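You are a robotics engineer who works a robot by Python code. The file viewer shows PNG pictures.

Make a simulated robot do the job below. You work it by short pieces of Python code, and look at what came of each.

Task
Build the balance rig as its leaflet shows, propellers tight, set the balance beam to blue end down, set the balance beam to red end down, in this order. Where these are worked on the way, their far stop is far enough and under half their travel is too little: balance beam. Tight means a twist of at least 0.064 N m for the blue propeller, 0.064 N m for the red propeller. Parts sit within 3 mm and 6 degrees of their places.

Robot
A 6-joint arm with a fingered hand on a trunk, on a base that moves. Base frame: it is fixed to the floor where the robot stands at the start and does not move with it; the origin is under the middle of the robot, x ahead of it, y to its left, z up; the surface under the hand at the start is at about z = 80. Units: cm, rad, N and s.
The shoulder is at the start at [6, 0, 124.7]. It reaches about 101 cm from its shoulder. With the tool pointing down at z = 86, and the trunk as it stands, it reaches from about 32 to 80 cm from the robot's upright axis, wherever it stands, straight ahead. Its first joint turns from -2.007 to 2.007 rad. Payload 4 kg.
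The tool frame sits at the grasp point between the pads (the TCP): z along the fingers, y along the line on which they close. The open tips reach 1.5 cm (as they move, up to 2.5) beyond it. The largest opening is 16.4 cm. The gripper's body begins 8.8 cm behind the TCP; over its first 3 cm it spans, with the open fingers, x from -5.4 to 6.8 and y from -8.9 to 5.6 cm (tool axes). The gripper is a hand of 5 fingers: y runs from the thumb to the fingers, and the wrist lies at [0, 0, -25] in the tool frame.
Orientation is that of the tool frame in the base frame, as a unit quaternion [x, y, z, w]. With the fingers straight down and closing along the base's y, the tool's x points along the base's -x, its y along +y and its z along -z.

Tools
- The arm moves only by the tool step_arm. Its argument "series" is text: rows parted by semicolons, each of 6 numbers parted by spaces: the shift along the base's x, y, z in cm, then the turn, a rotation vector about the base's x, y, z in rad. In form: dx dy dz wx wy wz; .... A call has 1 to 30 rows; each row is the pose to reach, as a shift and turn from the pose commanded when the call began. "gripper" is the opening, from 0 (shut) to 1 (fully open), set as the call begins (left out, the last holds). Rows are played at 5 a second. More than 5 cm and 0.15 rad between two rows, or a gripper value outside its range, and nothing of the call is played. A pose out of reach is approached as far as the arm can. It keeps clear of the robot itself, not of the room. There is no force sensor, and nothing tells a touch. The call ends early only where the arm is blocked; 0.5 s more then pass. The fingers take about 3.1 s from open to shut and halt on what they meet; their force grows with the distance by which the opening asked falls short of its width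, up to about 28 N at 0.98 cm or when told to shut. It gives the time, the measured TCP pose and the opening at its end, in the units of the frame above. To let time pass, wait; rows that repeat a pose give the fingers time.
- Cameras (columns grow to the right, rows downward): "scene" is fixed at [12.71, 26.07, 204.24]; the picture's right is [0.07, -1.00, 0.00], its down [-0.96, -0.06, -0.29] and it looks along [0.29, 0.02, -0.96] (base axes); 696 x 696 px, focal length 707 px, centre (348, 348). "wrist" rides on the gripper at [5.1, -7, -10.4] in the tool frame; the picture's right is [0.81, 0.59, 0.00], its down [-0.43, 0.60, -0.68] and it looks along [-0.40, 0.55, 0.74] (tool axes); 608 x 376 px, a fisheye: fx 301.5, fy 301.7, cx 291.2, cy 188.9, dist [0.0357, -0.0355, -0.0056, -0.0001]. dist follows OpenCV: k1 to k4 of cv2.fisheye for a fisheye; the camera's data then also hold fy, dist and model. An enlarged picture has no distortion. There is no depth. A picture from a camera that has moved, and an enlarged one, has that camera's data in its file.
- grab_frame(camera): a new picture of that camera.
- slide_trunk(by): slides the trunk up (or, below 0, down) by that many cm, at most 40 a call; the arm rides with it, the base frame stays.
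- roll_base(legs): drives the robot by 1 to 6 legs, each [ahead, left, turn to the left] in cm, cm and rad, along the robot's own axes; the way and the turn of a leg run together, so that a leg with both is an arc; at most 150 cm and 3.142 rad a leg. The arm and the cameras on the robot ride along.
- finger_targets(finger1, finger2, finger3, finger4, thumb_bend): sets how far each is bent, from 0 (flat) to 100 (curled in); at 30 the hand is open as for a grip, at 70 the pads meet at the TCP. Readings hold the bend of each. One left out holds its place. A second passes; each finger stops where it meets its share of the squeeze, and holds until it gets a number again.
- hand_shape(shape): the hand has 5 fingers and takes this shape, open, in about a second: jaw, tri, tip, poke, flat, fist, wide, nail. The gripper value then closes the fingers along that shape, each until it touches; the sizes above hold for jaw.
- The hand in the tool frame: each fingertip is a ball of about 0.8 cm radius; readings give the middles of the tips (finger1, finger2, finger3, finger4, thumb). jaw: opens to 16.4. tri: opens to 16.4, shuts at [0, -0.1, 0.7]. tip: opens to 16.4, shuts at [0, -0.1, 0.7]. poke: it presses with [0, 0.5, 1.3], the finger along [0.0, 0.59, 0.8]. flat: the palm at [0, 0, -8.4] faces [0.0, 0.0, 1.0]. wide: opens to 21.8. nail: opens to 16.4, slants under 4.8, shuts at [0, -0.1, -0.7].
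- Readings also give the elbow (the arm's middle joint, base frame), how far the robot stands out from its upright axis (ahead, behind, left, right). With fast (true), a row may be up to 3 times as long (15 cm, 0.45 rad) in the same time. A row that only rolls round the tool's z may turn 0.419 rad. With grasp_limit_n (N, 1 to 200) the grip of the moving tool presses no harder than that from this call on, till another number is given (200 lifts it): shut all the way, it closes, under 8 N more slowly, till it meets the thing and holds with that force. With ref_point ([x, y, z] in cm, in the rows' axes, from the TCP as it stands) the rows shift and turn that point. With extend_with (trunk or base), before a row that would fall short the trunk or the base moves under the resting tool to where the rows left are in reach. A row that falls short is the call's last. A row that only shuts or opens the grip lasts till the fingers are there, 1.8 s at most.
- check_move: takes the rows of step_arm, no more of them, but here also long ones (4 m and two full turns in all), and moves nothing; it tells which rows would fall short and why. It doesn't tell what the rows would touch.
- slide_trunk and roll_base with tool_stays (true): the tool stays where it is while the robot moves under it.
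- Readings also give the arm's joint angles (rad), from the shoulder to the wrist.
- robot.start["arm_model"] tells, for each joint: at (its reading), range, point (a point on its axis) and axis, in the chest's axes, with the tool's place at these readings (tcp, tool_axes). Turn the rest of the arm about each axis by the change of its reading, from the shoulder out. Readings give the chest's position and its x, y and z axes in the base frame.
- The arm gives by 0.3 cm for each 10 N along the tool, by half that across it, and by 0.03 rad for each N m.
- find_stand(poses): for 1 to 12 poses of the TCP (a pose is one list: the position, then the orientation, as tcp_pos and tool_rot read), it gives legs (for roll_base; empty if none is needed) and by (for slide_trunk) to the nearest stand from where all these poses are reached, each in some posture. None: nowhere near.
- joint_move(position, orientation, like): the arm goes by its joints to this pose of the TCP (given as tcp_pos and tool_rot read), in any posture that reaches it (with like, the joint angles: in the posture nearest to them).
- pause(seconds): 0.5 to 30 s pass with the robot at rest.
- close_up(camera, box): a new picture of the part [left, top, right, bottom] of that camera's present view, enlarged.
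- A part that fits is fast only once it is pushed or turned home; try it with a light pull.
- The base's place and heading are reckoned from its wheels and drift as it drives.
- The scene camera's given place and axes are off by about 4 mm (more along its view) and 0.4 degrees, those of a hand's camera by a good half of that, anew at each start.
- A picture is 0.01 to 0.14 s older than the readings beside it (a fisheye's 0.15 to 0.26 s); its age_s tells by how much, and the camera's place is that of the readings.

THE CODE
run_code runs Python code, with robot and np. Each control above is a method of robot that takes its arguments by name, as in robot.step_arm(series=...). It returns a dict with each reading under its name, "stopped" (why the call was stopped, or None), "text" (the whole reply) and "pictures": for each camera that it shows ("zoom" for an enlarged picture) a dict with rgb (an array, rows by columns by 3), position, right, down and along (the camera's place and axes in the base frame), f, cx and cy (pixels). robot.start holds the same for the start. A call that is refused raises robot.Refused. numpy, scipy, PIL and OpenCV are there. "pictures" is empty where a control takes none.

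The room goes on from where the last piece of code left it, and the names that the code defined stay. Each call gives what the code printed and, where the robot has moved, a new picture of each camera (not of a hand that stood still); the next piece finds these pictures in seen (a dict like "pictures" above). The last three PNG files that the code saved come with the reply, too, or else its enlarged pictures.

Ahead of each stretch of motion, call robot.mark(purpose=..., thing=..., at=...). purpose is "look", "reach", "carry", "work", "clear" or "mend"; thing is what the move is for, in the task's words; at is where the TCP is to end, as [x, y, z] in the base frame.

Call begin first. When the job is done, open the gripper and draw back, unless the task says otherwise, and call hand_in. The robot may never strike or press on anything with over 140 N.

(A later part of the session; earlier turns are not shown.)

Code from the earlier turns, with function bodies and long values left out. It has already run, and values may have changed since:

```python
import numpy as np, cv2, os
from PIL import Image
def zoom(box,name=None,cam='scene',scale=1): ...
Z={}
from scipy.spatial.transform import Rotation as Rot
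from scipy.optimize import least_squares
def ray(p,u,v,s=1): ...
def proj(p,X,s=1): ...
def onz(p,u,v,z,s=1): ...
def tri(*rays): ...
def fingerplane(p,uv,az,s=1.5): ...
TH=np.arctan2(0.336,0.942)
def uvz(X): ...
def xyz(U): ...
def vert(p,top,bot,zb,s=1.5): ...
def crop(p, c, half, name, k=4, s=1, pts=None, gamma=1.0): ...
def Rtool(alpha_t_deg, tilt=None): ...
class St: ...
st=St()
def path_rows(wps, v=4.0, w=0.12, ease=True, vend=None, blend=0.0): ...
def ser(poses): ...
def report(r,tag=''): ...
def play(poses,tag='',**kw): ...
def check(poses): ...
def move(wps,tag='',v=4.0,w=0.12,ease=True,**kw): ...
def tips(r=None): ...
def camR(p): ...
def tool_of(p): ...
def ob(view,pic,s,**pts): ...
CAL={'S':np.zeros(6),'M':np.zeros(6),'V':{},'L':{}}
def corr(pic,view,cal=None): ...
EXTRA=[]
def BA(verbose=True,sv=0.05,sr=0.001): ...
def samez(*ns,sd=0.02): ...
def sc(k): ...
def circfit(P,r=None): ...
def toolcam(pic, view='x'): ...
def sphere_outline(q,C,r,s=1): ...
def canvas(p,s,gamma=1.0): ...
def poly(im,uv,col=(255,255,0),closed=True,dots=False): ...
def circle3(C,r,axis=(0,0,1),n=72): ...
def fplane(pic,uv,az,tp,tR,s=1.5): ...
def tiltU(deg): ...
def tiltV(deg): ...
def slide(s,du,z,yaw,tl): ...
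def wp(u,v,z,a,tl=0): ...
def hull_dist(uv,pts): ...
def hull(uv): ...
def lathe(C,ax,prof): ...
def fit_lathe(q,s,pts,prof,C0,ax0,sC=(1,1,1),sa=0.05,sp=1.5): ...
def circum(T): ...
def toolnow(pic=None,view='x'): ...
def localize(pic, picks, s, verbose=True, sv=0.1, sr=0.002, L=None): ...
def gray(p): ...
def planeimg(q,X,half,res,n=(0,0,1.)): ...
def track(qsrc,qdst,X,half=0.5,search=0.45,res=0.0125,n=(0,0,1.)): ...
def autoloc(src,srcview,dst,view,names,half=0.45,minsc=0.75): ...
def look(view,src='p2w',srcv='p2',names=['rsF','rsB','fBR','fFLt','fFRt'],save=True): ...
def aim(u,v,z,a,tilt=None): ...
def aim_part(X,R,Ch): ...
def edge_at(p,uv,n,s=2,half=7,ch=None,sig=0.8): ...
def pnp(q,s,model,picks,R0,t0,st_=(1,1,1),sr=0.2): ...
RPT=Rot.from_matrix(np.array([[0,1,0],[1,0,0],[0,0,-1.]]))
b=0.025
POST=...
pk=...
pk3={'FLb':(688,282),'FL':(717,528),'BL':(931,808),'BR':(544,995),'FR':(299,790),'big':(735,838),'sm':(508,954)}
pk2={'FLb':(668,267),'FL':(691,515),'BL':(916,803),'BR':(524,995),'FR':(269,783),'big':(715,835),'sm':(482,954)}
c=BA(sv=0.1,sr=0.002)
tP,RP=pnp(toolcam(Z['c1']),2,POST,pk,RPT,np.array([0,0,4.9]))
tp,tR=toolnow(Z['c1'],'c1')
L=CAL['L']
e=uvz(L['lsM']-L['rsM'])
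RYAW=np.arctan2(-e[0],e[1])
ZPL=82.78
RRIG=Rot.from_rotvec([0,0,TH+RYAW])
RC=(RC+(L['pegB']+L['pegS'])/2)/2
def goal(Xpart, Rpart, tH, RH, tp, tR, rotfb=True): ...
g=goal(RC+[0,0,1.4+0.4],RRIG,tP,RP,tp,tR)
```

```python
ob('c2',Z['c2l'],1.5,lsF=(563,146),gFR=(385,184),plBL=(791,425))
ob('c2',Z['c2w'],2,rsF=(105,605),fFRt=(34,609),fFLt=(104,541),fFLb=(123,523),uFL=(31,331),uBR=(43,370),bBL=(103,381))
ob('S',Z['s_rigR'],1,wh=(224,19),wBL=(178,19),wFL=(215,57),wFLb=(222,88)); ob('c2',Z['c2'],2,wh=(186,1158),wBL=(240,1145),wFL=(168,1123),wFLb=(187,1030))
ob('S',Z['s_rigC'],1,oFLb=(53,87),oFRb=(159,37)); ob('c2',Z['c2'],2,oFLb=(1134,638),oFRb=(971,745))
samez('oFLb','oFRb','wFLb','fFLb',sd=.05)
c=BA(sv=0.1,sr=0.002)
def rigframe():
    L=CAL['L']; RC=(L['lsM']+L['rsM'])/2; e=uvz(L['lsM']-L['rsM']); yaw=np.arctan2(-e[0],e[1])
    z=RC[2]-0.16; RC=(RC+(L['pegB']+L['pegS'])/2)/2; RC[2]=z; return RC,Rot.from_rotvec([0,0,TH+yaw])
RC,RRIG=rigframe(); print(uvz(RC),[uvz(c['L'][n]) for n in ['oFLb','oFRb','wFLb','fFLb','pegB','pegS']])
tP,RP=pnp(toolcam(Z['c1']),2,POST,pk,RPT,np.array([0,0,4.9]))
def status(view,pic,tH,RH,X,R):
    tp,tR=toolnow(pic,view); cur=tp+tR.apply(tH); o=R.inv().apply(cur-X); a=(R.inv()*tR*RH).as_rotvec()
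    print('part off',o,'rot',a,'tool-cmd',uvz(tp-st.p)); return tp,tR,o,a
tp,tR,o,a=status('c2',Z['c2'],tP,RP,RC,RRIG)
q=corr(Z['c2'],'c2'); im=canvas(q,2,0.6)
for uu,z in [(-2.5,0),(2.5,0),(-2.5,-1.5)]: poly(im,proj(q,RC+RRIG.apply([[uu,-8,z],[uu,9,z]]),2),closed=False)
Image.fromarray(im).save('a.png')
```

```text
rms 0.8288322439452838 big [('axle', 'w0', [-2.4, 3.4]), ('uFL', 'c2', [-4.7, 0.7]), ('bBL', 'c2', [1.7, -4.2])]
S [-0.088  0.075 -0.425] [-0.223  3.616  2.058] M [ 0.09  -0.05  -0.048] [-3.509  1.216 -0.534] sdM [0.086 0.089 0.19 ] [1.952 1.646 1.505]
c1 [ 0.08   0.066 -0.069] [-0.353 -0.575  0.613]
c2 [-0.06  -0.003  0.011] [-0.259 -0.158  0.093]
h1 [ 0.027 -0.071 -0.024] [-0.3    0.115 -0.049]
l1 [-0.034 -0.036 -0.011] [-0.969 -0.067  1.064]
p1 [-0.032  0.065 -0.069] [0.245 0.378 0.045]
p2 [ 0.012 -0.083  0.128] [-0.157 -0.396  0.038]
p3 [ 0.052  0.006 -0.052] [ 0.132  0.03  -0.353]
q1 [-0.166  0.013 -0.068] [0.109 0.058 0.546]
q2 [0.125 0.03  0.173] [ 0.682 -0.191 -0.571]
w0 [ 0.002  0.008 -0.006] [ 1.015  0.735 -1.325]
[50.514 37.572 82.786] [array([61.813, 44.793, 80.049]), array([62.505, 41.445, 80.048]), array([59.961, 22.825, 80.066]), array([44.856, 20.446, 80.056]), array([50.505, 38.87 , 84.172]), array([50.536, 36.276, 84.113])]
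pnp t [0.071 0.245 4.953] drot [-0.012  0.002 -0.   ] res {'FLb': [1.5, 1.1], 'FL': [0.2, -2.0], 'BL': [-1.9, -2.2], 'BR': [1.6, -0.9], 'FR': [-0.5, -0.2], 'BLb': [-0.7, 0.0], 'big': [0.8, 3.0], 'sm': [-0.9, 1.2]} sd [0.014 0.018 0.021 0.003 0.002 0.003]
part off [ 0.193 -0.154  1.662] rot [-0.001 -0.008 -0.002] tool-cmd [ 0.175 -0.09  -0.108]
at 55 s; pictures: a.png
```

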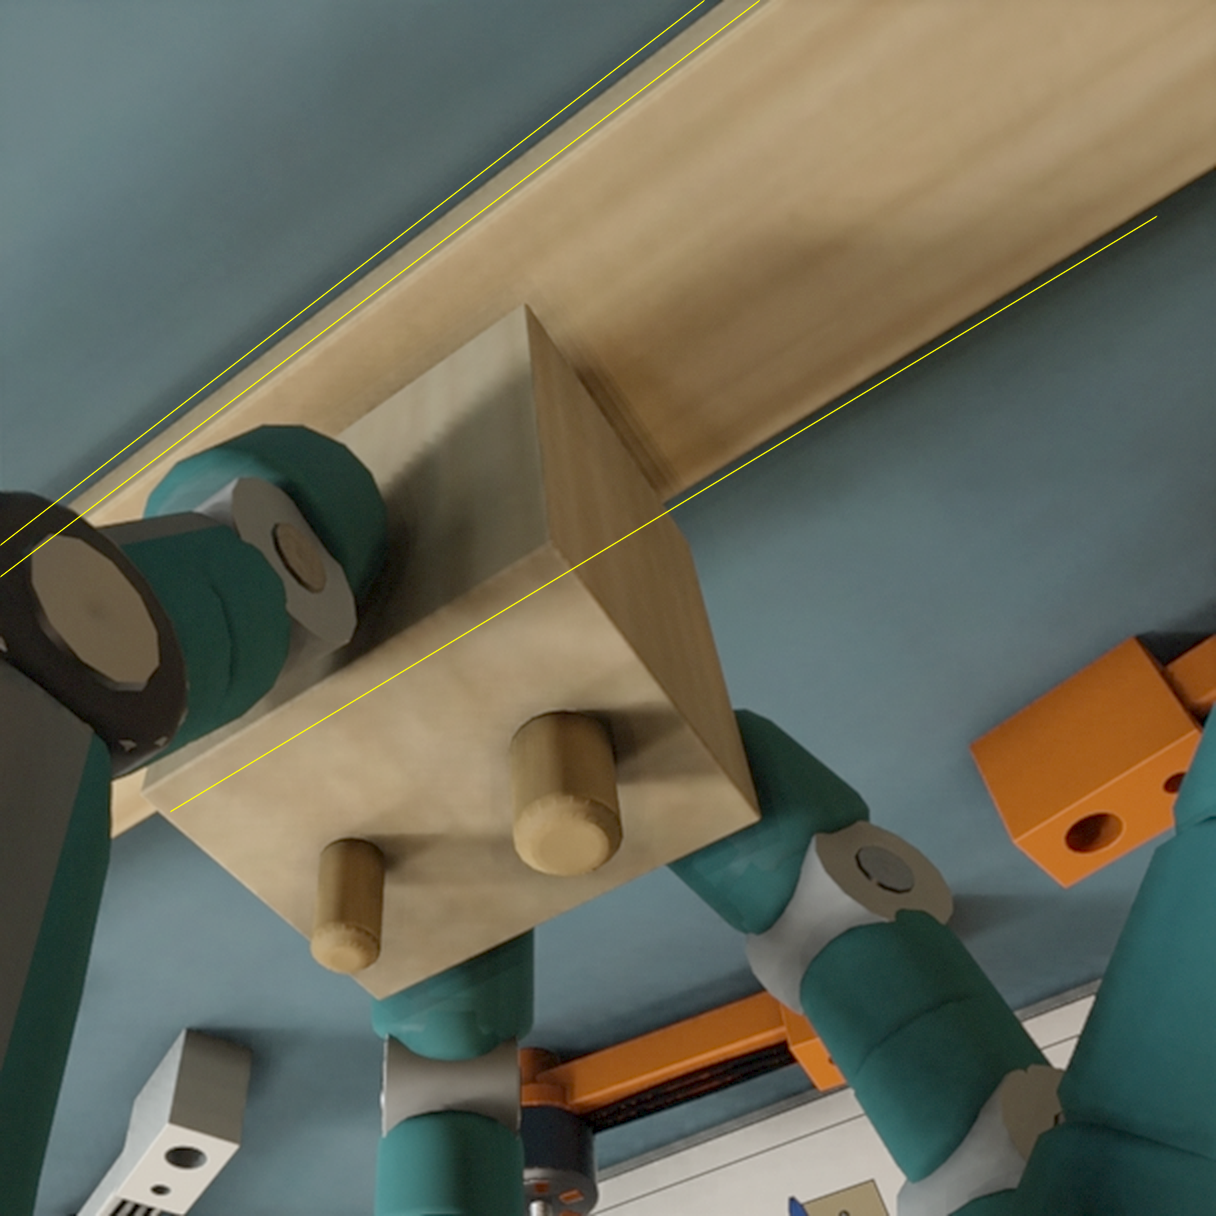

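```python
def localize2(items,sv=0.12,sr=0.003,verbose=True):
    # items: list of (picture, X(n,3), uv(n,2))
    def f(e):
        cal=dict(CAL); cal['V']={'t':e}
        return np.r_[np.concatenate([(np.atleast_2d(proj(corr(p,'t',cal),X))-uv).ravel()/0.4 for p,X,uv in items]),e[:3]/sv,e[3:]/sr]
    r=least_squares(f,np.zeros(6),x_scale=[1,1,1,.02,.02,.02],loss='soft_l1')
    if verbose: print('loc n',sum(len(x[1]) for x in items),uvz(r.x[:3]),r.x[3:]*1000,'res max',np.abs(r.fun[:-6]*0.4).max().round(2),'med',np.median(np.abs(r.fun[:-6]*0.4)).round(2))
    return r.x
def relook(view,srcview,specs,half=0.45,minsc=0.8):
    # specs: list of (suffix, box, source key, landmark names or points)
    items=[]
    for suf,box,src,names in specs:
        pic=Z[view+suf]=zoom(box,cam='wrist'); qs=corr(Z[src],srcview); qd=corr(pic,'none'); X=[];uv=[]
        for n in names:
            P=CAL['L'][n] if isinstance(n,str) else np.array(n)
            u,s_=track(qs,qd,P,half)
            if s_>minsc and 8<u[0]<600 and 8<u[1]<600: X.append(P);uv.append(u)
        if X: items.append((pic,np.array(X),np.array(uv)))
    CAL['V'][view]=localize2(items)
SP=[('w',[100,0,476,376],'c2w',['rsF','fFRt','fFLt','uFL','wh']),('l',[520,20,608,108],'c2l',['lsF','gFR','plBL']),('',[200,30,440,270],'c2',['wh','wFL','wFLb','oFRb','oFLb'])]
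def track_pts(a,b,picks,s=2,half=12,search=16):
    out={}
    A=cv2.resize(gray(a),None,fx=s,fy=s,interpolation=cv2.INTER_CUBIC);B=cv2.resize(gray(b),None,fx=s,fy=s,interpolation=cv2.INTER_CUBIC)
    for k,(u,v) in picks.items():
        u,v=int(round(u)),int(round(v)); h=half*s//2+6; T=A[v-h:v+h+1,u-h:u+h+1]; I=B[v-h-search:v+h+search+1,u-h-search:u+h+search+1]
        if I.shape!=(2*(h+search)+1,)*2: continue
        m=cv2.matchTemplate(I,T,cv2.TM_CCOEFF_NORMED); _,sc_,_,(x,y)=cv2.minMaxLoc(m)
        if sc_>0.8: out[k]=(picks[k][0]+x-search,picks[k][1]+y-search)
    return out
g=goal(RC+[0,0,1.55],RRIG,tP,RP,tp,tR,rotfb=True); g=(g[0],Rot.from_rotvec(0.6*(g[1]*st.R.inv()).as_rotvec())*st.R); print(uvz(g[0]-st.p))
r=play([g,(g[0]+[0,0,-0.05],g[1]),(g[0]+[0,0,-0.25],g[1]),(g[0]+[0,0,-0.5],g[1])],'engage')
relook('c3','c2',SP); pk_=track_pts(Z['c2'],Z['c3'],pk); print({k:np.subtract(v,pk[k]).tolist() for k,v in pk_.items()})
tp,tR,o,a=status('c3',Z['c3'],tP,RP,RC,RRIG); Image.fromarray(canvas(Z['c3'],2,0.7)).save('a.png')
```

```text
[-0.153  0.149 -0.111]
engage t 56.5 stopped None uvz [50.181 37.607 89.29 ] err(uvz) [0.031 0.004 0.391] rot err [-0.    -0.002  0.003] open 10.64
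loc n 13 [-0.005 -0.06  -0.109] [ 0.671 -0.092  0.815] res max 0.67 med 0.07
{'FLb': [-3, 1], 'FL': [0, 3], 'BL': [-1, 2], 'BR': [-1, 3], 'BLb': [2, 16], 'big': [0, 3], 'sm': [0, 4]}
part off [-0.146  0.135  1.324] rot [ 0.002 -0.     0.006] tool-cmd [0.03  0.035 0.166]
at 57 s; pictures: scene, wrist, a.png
```

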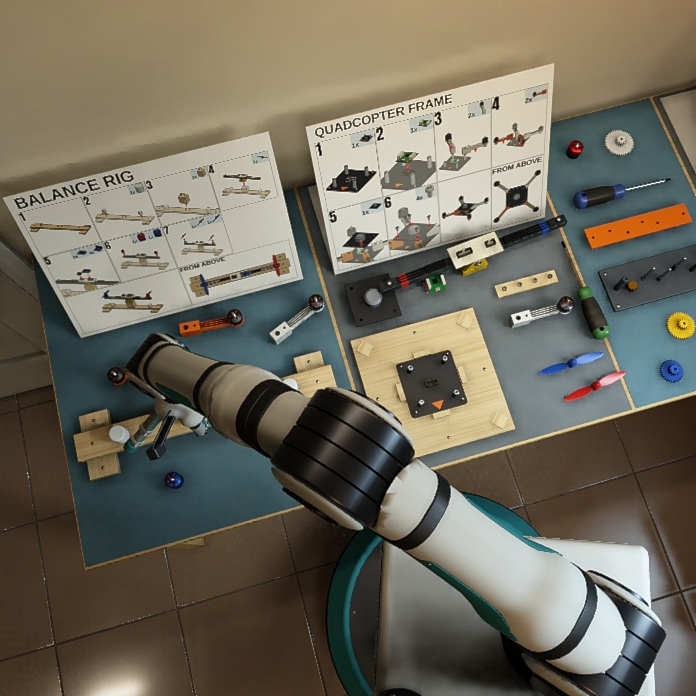

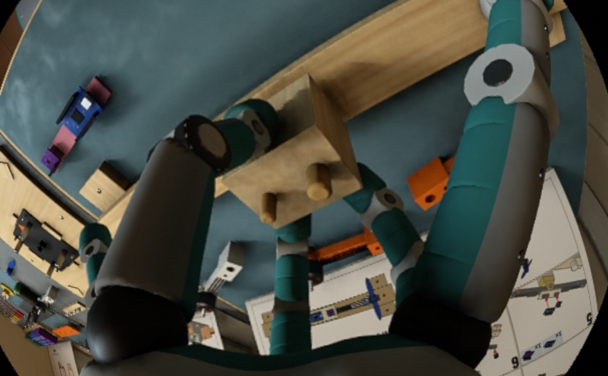

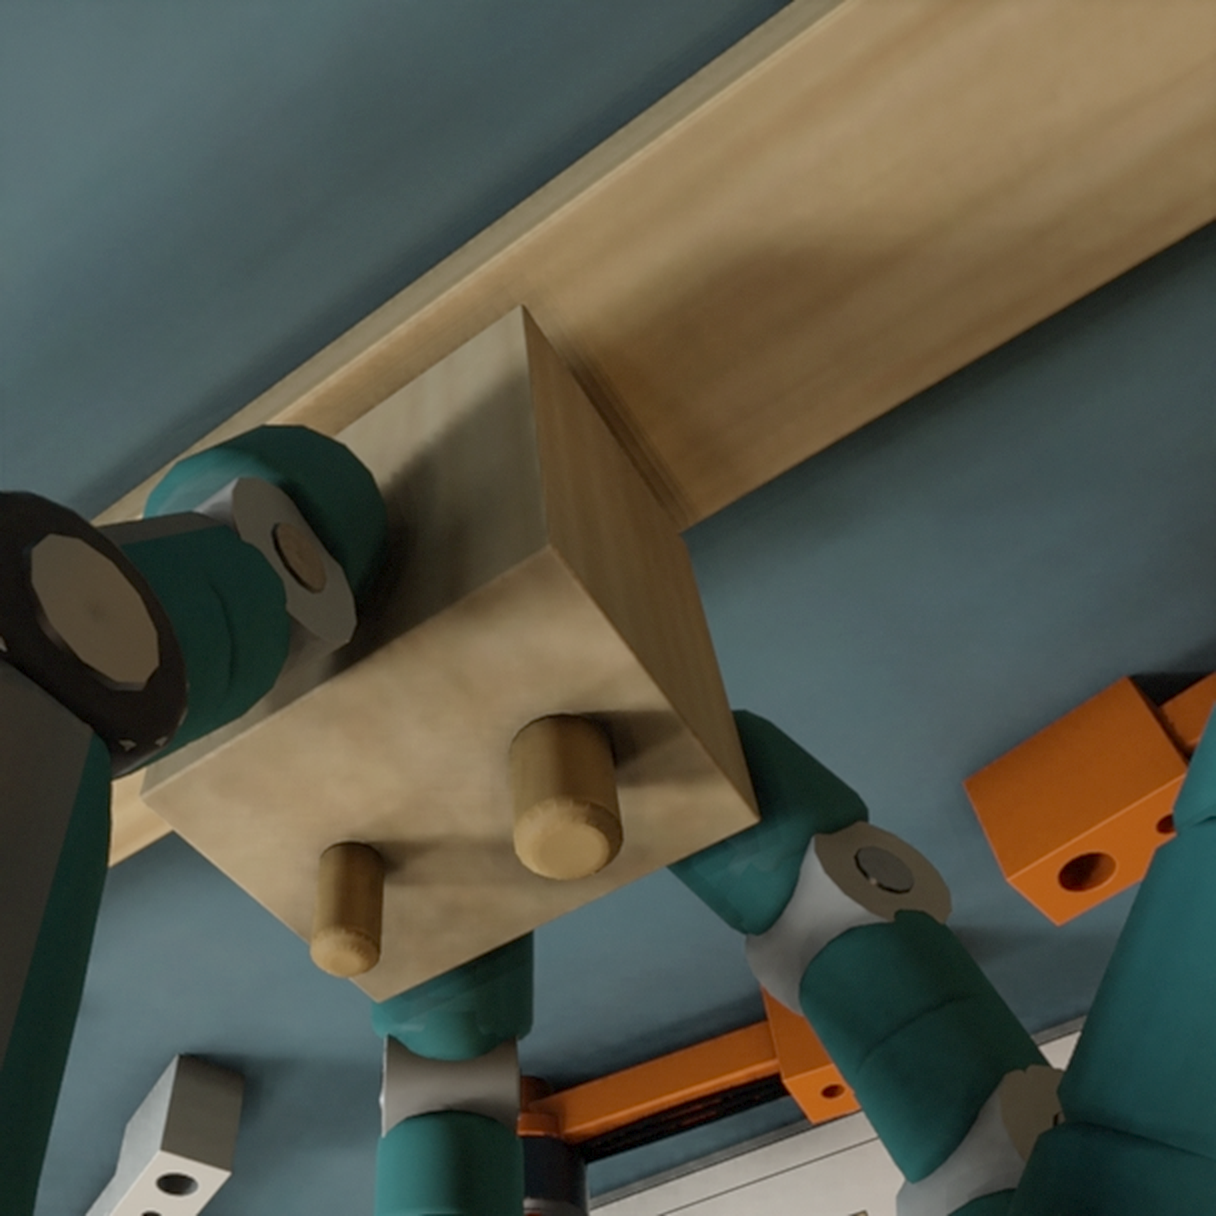

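```python
d=xyz([0.11,-0.1,0]); Rn=Rot.from_rotvec([0,0,-0.002])*st.R
r=play([(st.p+d*0.25+[0,0,0.08],Rn),(st.p+d*0.5+[0,0,0.08],Rn),(st.p+d*0.75+[0,0,0.05],Rn),(st.p+d+[0,0,-0.05],Rn),(st.p+d+[0,0,-0.3],Rn)],'slide in')
relook('c4','c2',SP); pk_=track_pts(Z['c2'],Z['c4'],pk); print({k:np.subtract(v,pk[k]).tolist() for k,v in pk_.items()})
tp,tR,o,a=status('c4',Z['c4'],tP,RP,RC,RRIG); Image.fromarray(canvas(Z['c4'],1.5,0.7)).save('a.png')
```

```text
slide in t 58.6 stopped None uvz [50.264 37.514 88.68 ] err(uvz) [0.004 0.011 0.081] rot err [ 0.001 -0.001  0.005] open 10.64
loc n 11 [ 0.013 -0.002 -0.002] [-1.383  0.285  0.723] res max 0.33 med 0.12
{'FLb': [2, 3], 'FL': [1, 0], 'BL': [0, 2], 'BR': [-1, 1], 'FR': [0, 1], 'big': [0, 0], 'sm': [0, 0]}
part off [-0.05   0.043  0.803] rot [ 0.002 -0.001  0.006] tool-cmd [ 0.012  0.042 -0.055]
at 59 s; pictures: scene, wrist, a.png
```

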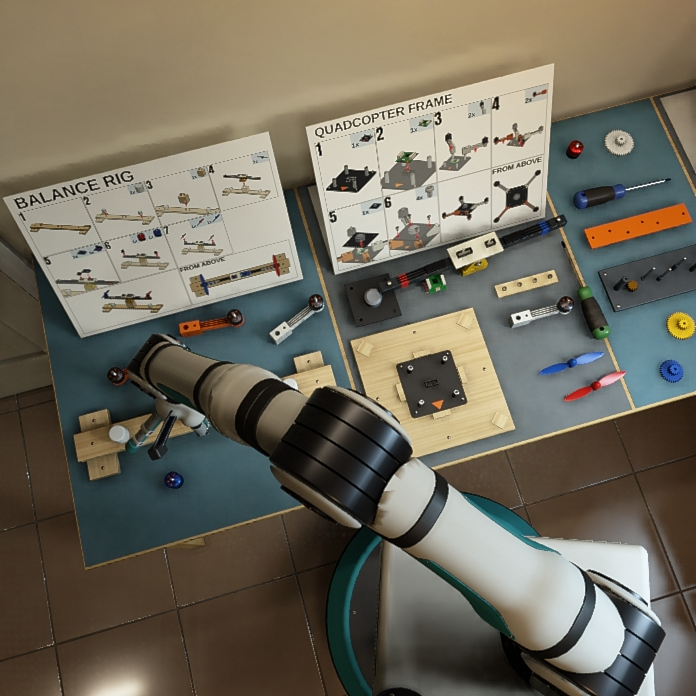

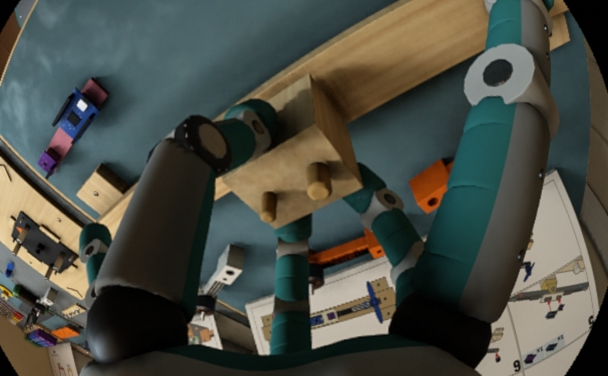

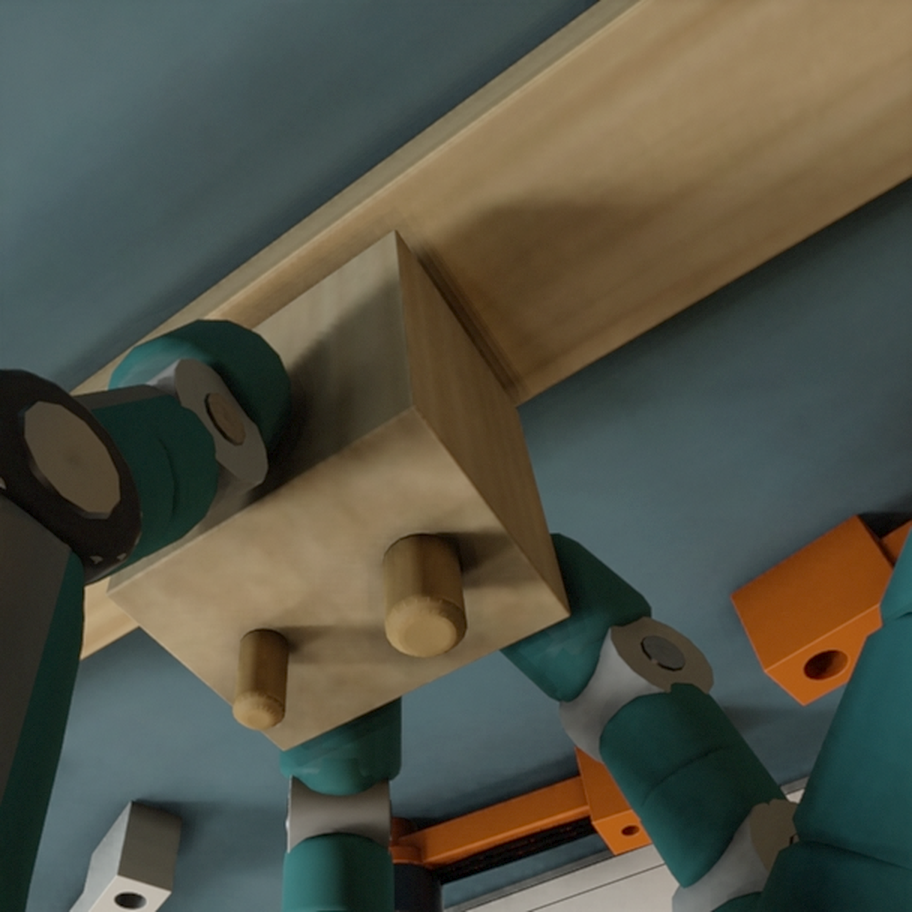

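```python
r=move([(st.p+xyz([0.02,-0.02,-1.8]),st.R)],'press',v=0.45)
relook('c5','c2',SP); pk_=track_pts(Z['c2'],Z['c5'],pk,search=30); print({k:np.subtract(v,pk[k]).tolist() for k,v in pk_.items()})
tp,tR,o,a=status('c5',Z['c5'],tP,RP,RC,RRIG)
pk_.pop('BLb',None); t2,R2=pnp(toolcam(Z['c5']),2,POST,pk_,RP,tP); status('c5',Z['c5'],t2,R2,RC,RRIG)
dz=uvz(tp-st.p)[2]
robot.mark(purpose='work',thing='post: light pull',at=np.round(st.p+[0,0,dz+0.4],1).tolist())
r=move([(st.p+[0,0,dz+0.45],st.R)],'pull',v=0.5)
relook('c6','c2',SP); pk_=track_pts(Z['c2'],Z['c6'],pk,search=30); pk_.pop('BLb',None); t2,R2=pnp(toolcam(Z['c6']),2,POST,pk_,RP,tP); status('c6',Z['c6'],t2,R2,RC,RRIG)
Image.fromarray(canvas(Z['c6'],1.5,0.7)).save('a.png')
Z['beam2']=zoom([420,195,536,311],'b.png',scale=1.5); Z['beam2R']=zoom([470,165,586,281]); Z['beam2L']=zoom([345,225,461,341])
```

```text
press t 60.3 stopped None uvz [50.324 37.471 87.46 ] err(uvz) [ 0.043 -0.011  0.661] rot err [ 0.002 -0.002  0.005] open 10.64
loc n 8 [ 0.004 -0.05   0.014] [ 0.278 -0.721 -0.774] res max 0.37 med 0.09
{'FL': [2, 18], 'BL': [2, 18], 'BR': [-2, 18], 'FR': [-3, 18], 'big': [0, 19], 'sm': [-1, 19]}
part off [-0.037  0.046 -0.219] rot [ 0.004 -0.003  0.007] tool-cmd [-0.005  0.057  0.722]
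pnp t [-0.037  0.4    4.785] drot [-0.014 -0.009  0.005] res {'FL': [-0.1, -2.1], 'BL': [-3.0, -0.6], 'BR': [1.8, 0.5], 'FR': [1.0, -1.3], 'big': [1.5, 2.7], 'sm': [-1.2, 0.9]} sd [0.036 0.042 0.026 0.005 0.005 0.003]
part off [ 0.121 -0.061 -0.052] rot [-0.005 -0.016  0.002] tool-cmd [-0.005  0.057  0.722]
pull t 61.5 stopped None uvz [50.197 37.442 87.72 ] err(uvz) [-0.084 -0.04  -0.252] rot err [0.002 0.002 0.005] open 10.65
loc n 8 [ 0.141  0.089 -0.085] [ 1.571 -1.009  0.637] res max 0.42 med 0.08
pnp t [-0.003  0.425  4.867] drot [-0.015 -0.009  0.005] res {'FL': [0.7, -1.9], 'BL': [-2.5, -1.4], 'BR': [1.4, 0.9], 'FR': [1.2, -1.3], 'big': [0.1, 2.6], 'sm': [-0.9, 1.0]} sd [0.036 0.042 0.026 0.005 0.005 0.003]
part off [ 0.09  -0.052 -0.037] rot [-0.007 -0.013  0.002] tool-cmd [-0.037  0.04  -0.351]
at 62 s; pictures: scene, wrist, a.png, b.png
```

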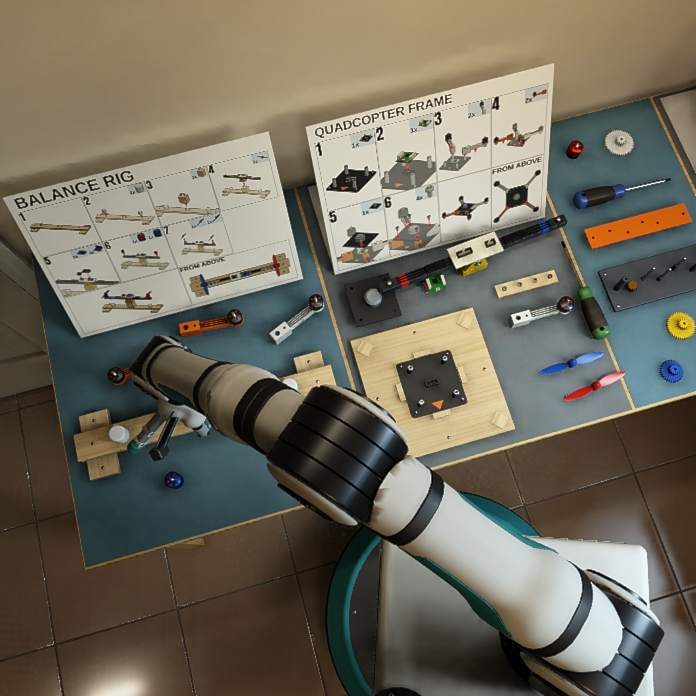

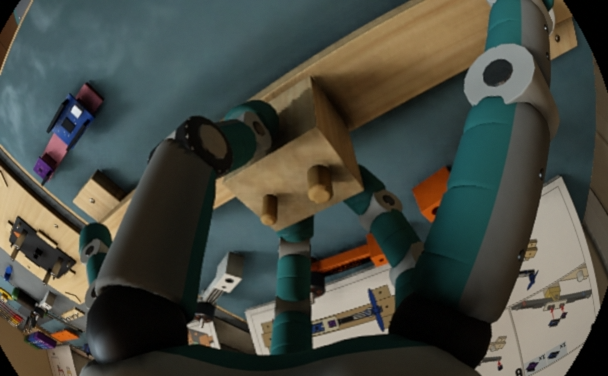

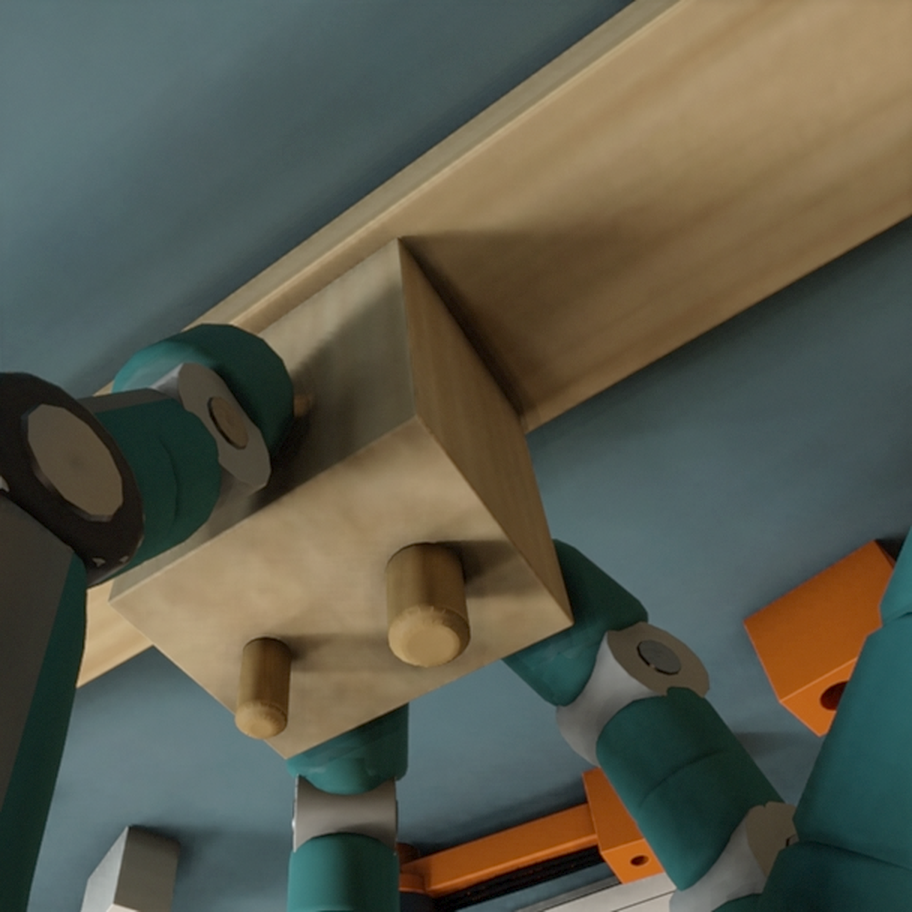

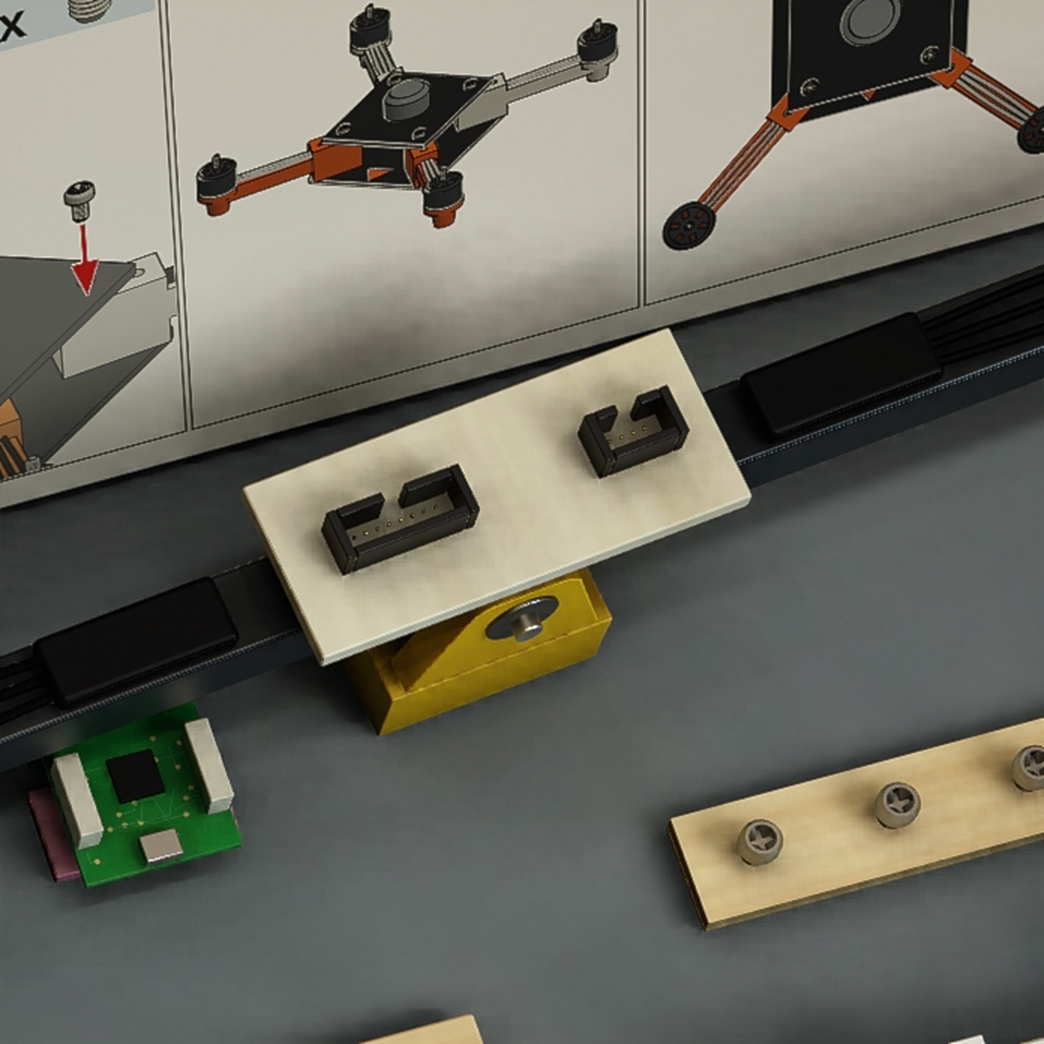

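```python
B2=sc('beam2')
dk=np.array([uvz(onz(B2,*uv,86.2,1.5)) for uv in [(243,488),(669,328),(751,495),(322,657)]]); print(dk)
bc=dk.mean(0); e=(dk[0]+dk[3]-dk[1]-dk[2])/2; byaw=np.degrees(np.arctan2(-e[0],e[1])); print(bc,byaw,np.linalg.norm(e))
print('bracket bottom',[uvz(onz(B2,*uv,80.05,1.5)) for uv in [(381,735),(597,655)]],'axle',uvz(onz(B2,528,628,84.2,1.5)))
robot.mark(purpose='clear',thing='post',at=np.round(st.p+[0,0,5],1).tolist())
r=play([(st.p+[0,0,-0.3],st.R)],'unload')
r=robot.finger_targets(finger2=53,finger3=53,thumb_bend=53); report(r,'open'); tips()
```

```text
[[ 67.177 -11.298  86.2  ]
 [ 68.198 -20.7    86.2  ]
 [ 64.268 -21.084  86.2  ]
 [ 63.261 -11.683  86.2  ]]
[ 65.726 -16.191  86.2  ] 6.155434321460717 9.45573367812022
bracket bottom [array([ 63.48 , -13.999,  80.05 ]), array([ 63.968, -18.932,  80.05 ])] axle [ 63.457 -16.456  84.2  ]
unload t 61.9 stopped None uvz [50.197 37.442 87.7  ] err(uvz) [-0.084 -0.04   0.028] rot err [0.003 0.001 0.005] open 10.65
open t 62.9 stopped None uvz [50.055 37.313 87.88 ] err(uvz) [-0.226 -0.17   0.208] rot err [0.    0.001 0.005] open 10.44
tips [[11.74, -3.83, -1.48], [2.41, 3.54, 0.64], [-2.54, 3.51, 0.63], [-11.18, -3.62, -1.06], [-0.06, -4.42, 0.69]] r [12.349  4.282  4.333 11.751  4.42 ] bend [0.0, 53.0, 53.0, 0.0, 53.0] q [-1.063, 0.949, 0.0, 1.511, 0.014, 0.688, 0.702]
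at 63 s; pictures: scene, wrist
```

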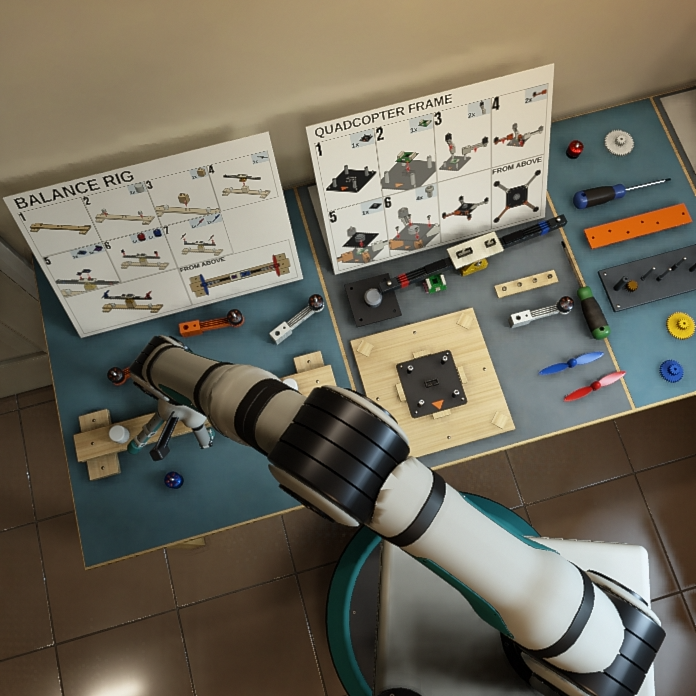

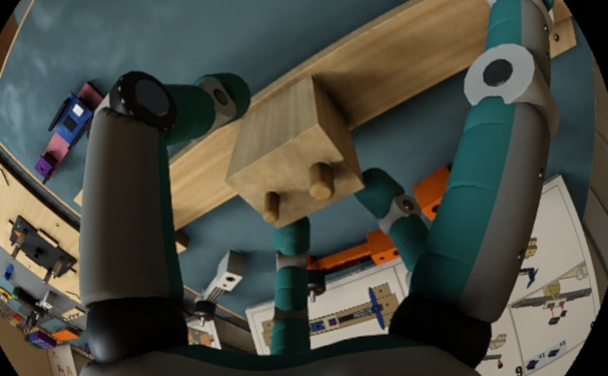

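```python
relook('c7','c2',SP)
OFF=np.array([0.0,0.0,0.12])
robot.mark(purpose='reach',thing='balance beam',at=xyz([bc[0]+0.2,bc[1],86.2]).round(1).tolist())
r=move([(st.p+[0,0,5],st.R),aim(51.5,32,94.5,0.5),aim(63,-11,94.5,5.5),aim(bc[0]+0.15,bc[1],92.2,6.1),aim(bc[0]+0.2,bc[1],91.2,6.1)],'hover beam',v=4.3)
Z['b1']=zoom([170,0,440,270],'a.png',cam='wrist',scale=2); print(uvz(toolnow(Z['b1'])[0]))
Z['b1w']=zoom([100,0,476,376],'b.png',cam='wrist',scale=2)
Z['postS']=zoom([140,345,256,461],'c.png',scale=1.5)
```

```text
loc n 7 [ 0.03  -0.042 -0.1  ] [0.667 0.118 1.418] res max 1.05 med 0.17
hover beam t 66.7 stopped None uvz [ 65.805 -16.221  91.35 ] err(uvz) [-0.121 -0.029  0.27 ] rot err [0.    0.    0.003] open 10.43
[ 65.777 -16.252  91.319]
at 67 s; pictures: scene, wrist, a.png, b.png, c.png
```

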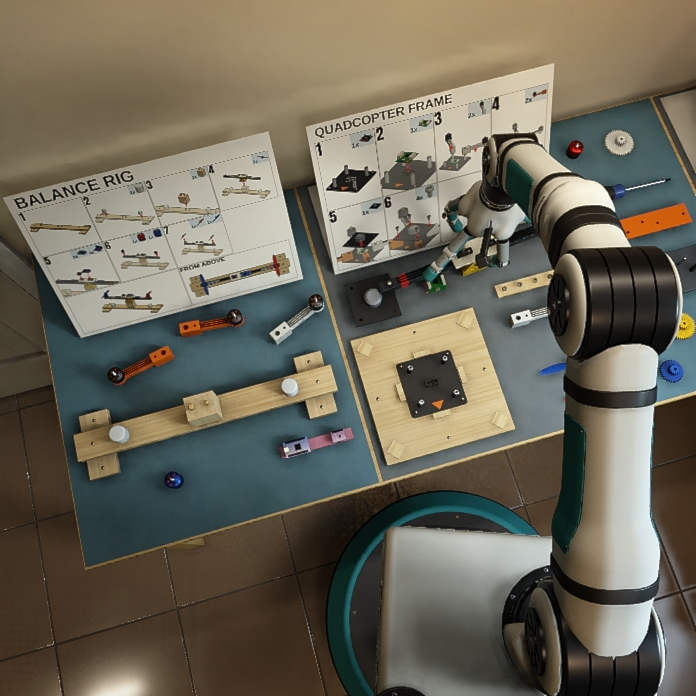

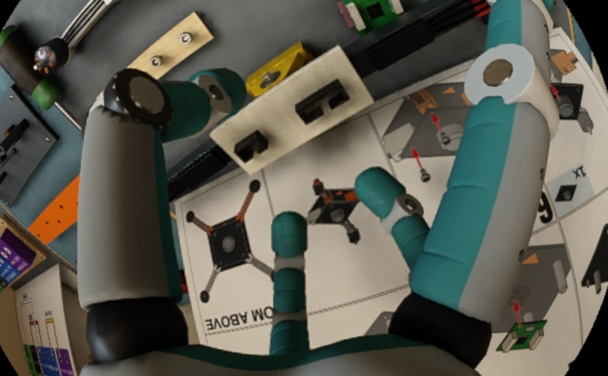

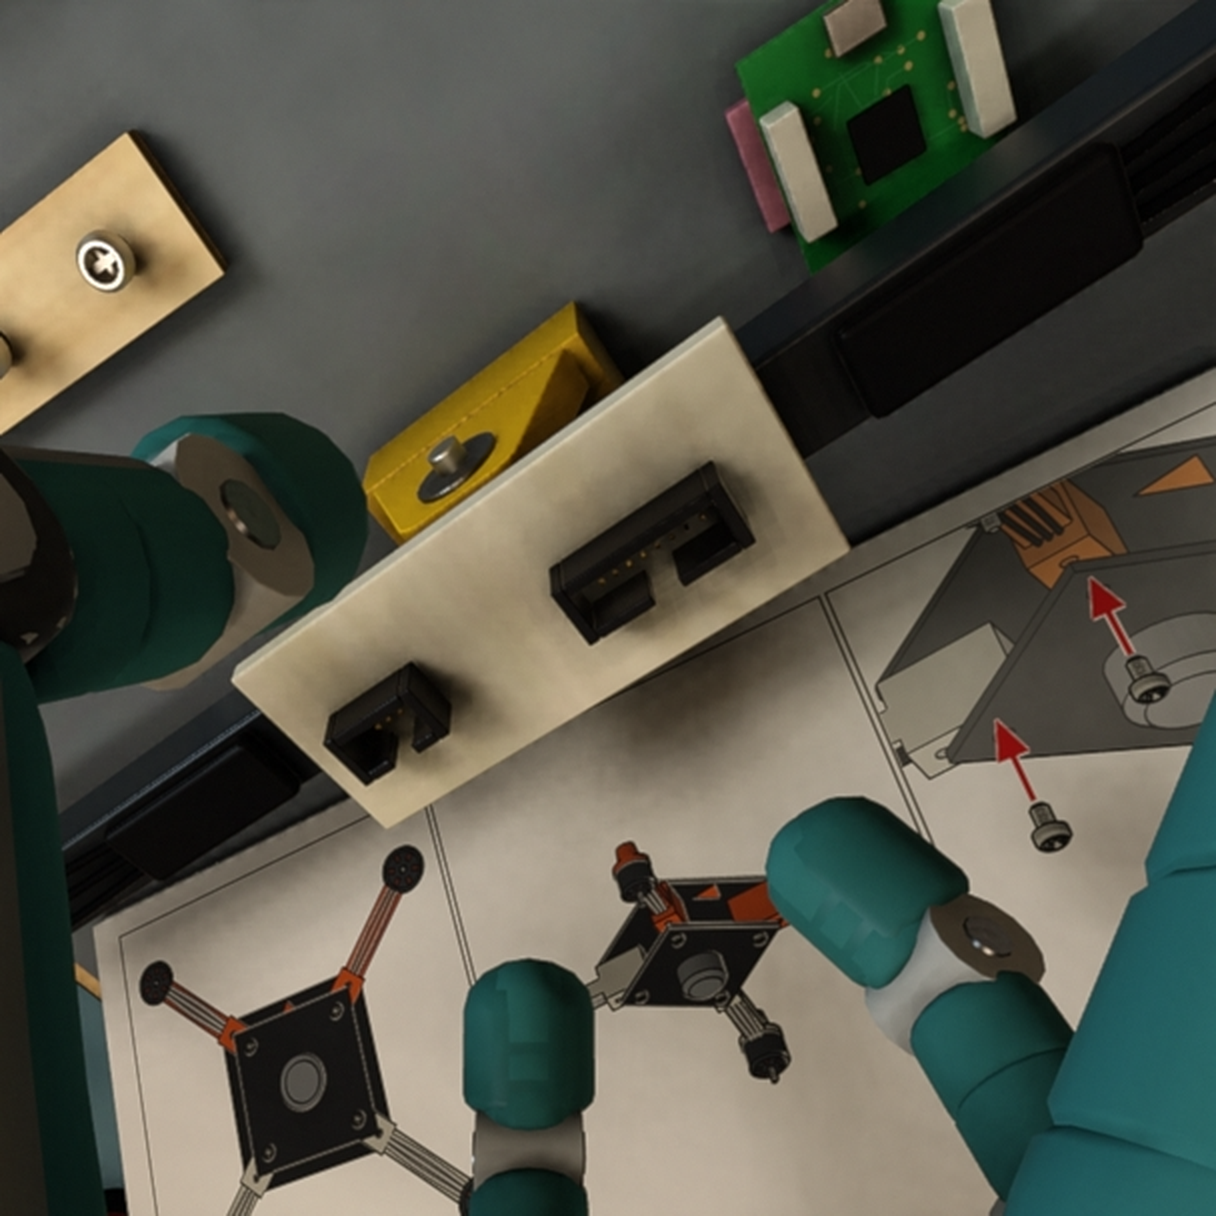

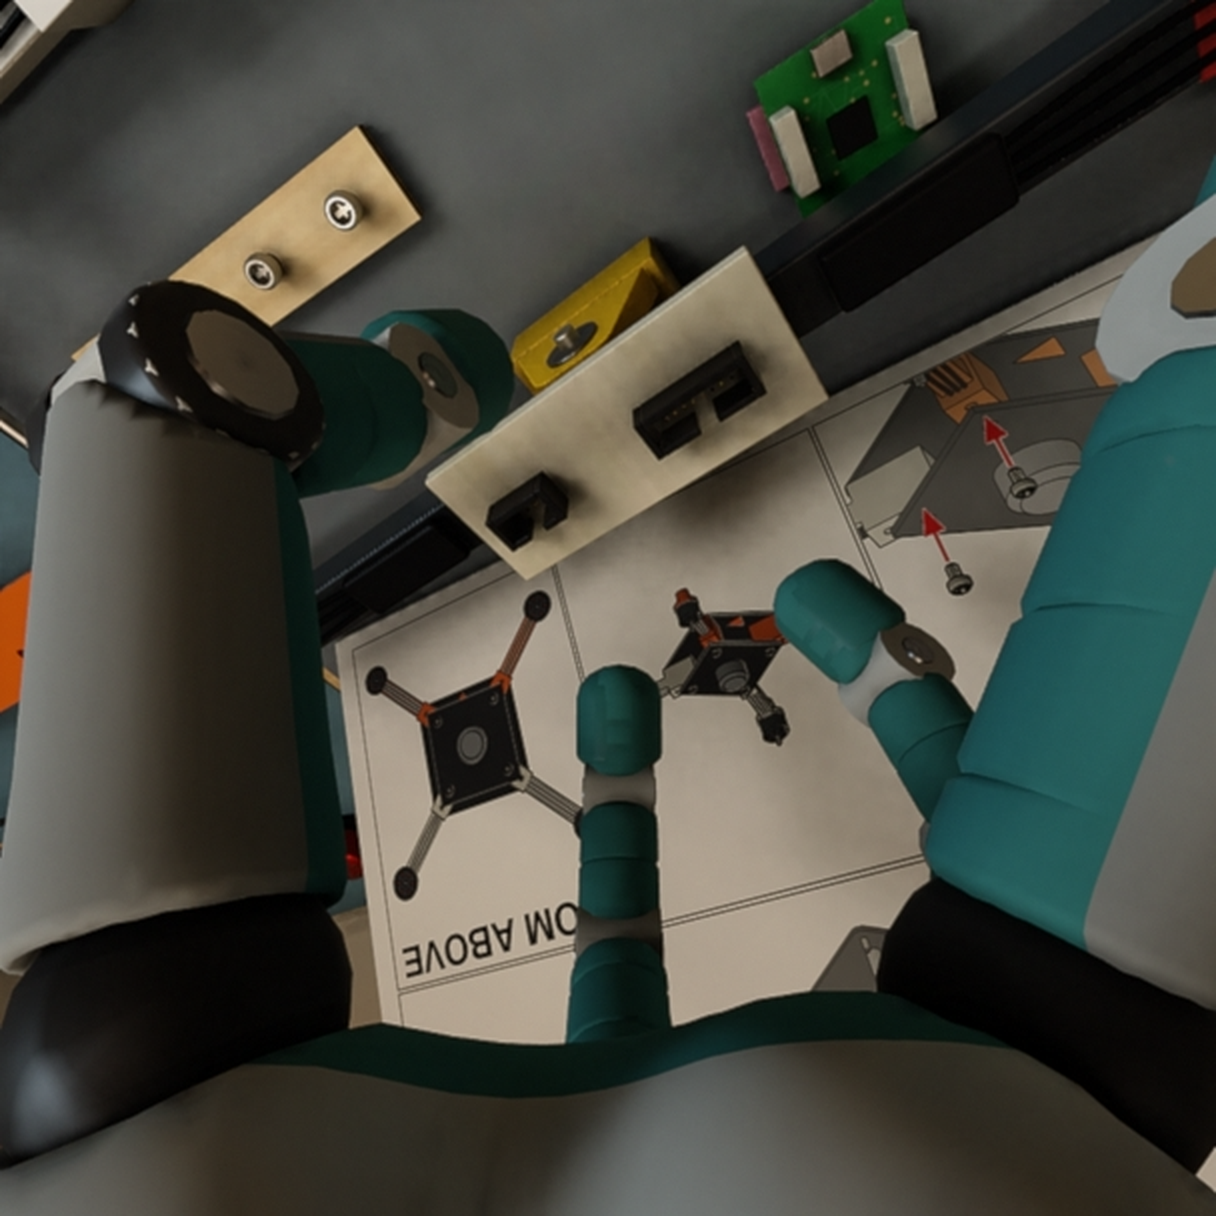

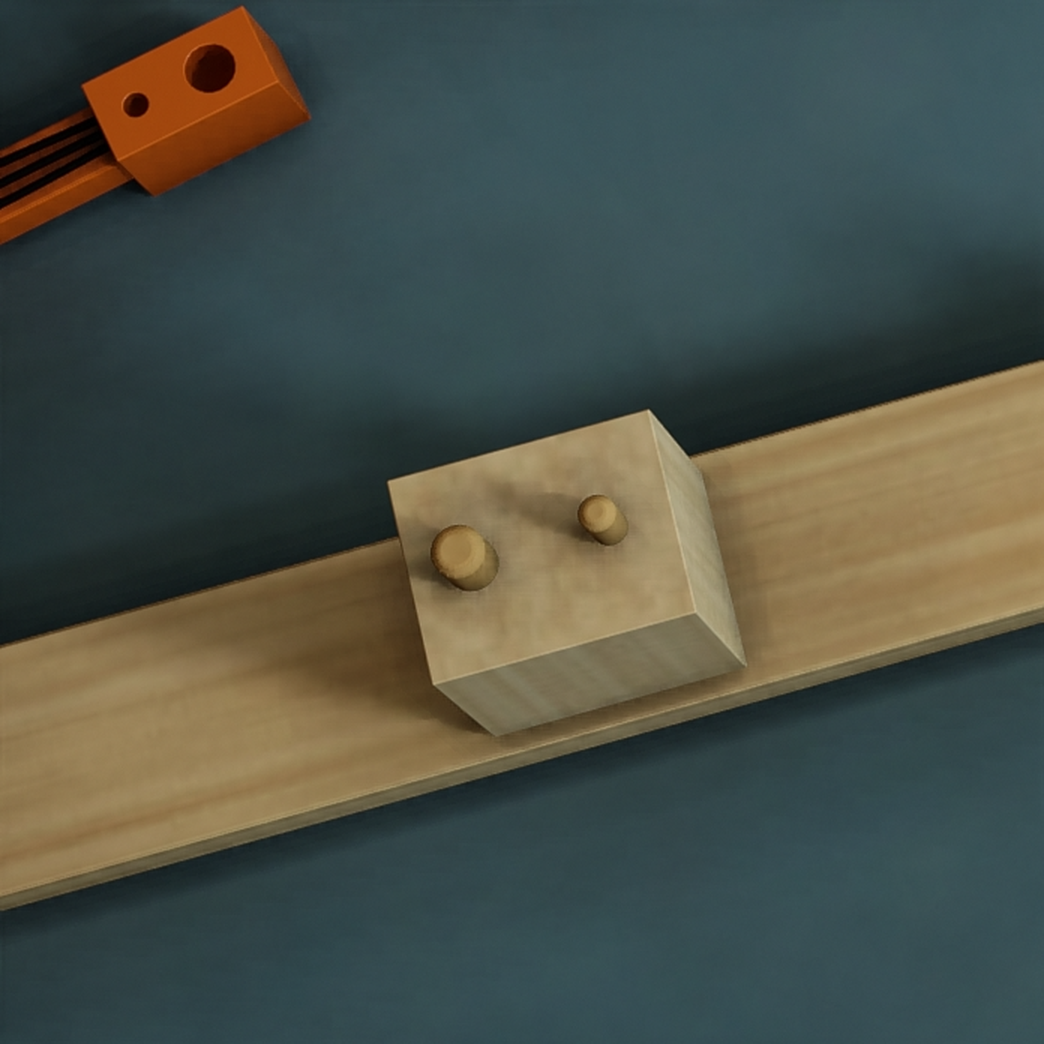

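```python
ob('S',Z['beam2'],1.5,DBL=(243,488),DBR=(669,328),DFR=(751,495),DFL=(322,657),KFLb=(381,735),KFRb=(597,655),KFRt=(612,616),KAX=(528,628))
ob('b1',Z['b1'],2,DFL=(724,326),DBL=(850,547),DBR=(386,828),DFR=(233,679),KFLb=(573,302),KFRb=(369,456),KFRt=(366,494),KAX=(443,450),s4=(103,264),stFL=(127,134),stBL=(222,272))
ob('b1',Z['b1w'],2,s3=(261,272))
samez('KFLb','KFRb','kFRb','poFLb',sd=.05)
c=BA(sv=0.1,sr=0.002)
L=c['L']; Dc=(L['DBL']+L['DBR']+L['DFR']+L['DFL'])/4; e=uvz(L['DBL']+L['DFL']-L['DBR']-L['DFR']); byaw=np.arctan2(-e[0],e[1]); RB0=Rot.from_rotvec([0,0,TH+byaw])
print(uvz(Dc),np.degrees(byaw))
for n in ['DBL','DBR','DFR','DFL','KFLb','KFRb','KFRt','KAX']: print(n,RB0.inv().apply(L[n]-Dc))
RC,RRIG=rigframe(); print(uvz(RC),uvz(L['poFLb']),uvz(L['fFLb']))
pkq={'FLb':(497,735),'FL':(434,684),'BL':(388,481),'BR':(649,410),'FR':(696,612),'big':(456,549),'sm':(595,511),'FRb':(746,664)}
POST['FRb']=(-2+b,-2.5+b,b)
tq,Rq=pnp(sc('postS'),1.5,POST,pkq,RRIG,RC,st_=(1,1,0.01),sr=0.01); print(uvz(tq-RC))
tp,tR=toolnow(Z['b1'],'b1'); print(uvz(tp),uvz(tp-st.p))
```

```text
rms 0.8544327293274867 big [('axle', 'w0', [-2.2, 3.7]), ('uFL', 'c2', [-4.9, 0.8]), ('bBL', 'c2', [1.6, -4.1])]
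S [-0.111  0.075 -0.416] [-0.354  3.524  2.072] M [ 0.091 -0.059 -0.048] [-2.91   1.141 -0.347] sdM [0.084 0.087 0.19 ] [1.91  1.62  1.399]
b1 [-0.06   0.028  0.074] [-0.207  0.426 -0.659]
c1 [ 0.088  0.063 -0.07 ] [-0.336 -0.665  0.78 ]
c2 [-0.052 -0.004  0.004] [-0.27  -0.188  0.278]
h1 [ 0.062 -0.09  -0.057] [-0.283 -0.078  0.036]
l1 [-0.041 -0.029 -0.015] [-0.923 -0.04   1.113]
p1 [-0.03   0.067 -0.07 ] [0.251 0.378 0.057]
p2 [ 0.014 -0.082  0.127] [-0.153 -0.395  0.049]
p3 [ 0.053  0.007 -0.054] [ 0.133  0.022 -0.357]
q1 [-0.163  0.01  -0.069] [0.137 0.021 0.56 ]
q2 [0.125 0.025 0.17 ] [ 0.686 -0.215 -0.57 ]
w0 [ 0.011 -0.    -0.029] [ 0.935  0.774 -1.228]
[ 65.758 -16.241  86.069] 5.687697422556876
DBL [ 1.938  4.725 -0.03 ]
DBR [ 1.949 -4.673  0.19 ]
DFR [-1.949 -4.721  0.037]
DFL [-1.938  4.67  -0.197]
KFLb [-2.017  2.426 -6.058]
KFRb [-2.044 -2.514 -6.055]
KFRt [-1.623 -2.874 -5.346]
KAX [-2.607  0.264 -1.044]
[50.5   37.564 82.778] [32.098 42.213 80.007] [44.845 20.433 80.029]
pnp t [34.979 52.329 82.778] drot [-0.003 -0.005  0.001] res {'FLb': [-1.1, -0.4], 'FL': [-0.5, -0.2], 'BL': [0.2, 0.3], 'BR': [-0.4, -0.2], 'FR': [0.1, -1.0], 'big': [0.3, 0.5], 'sm': [0.3, 0.2], 'FRb': [1.1, 0.8]} sd [0.02  0.021 0.01  0.004 0.004 0.004]
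[ 0.026 -0.028 -0.   ]
[ 65.73  -16.205  91.393] [-0.196 -0.014  0.313]
at 67 s; pictures: none, as the robot has not moved
```

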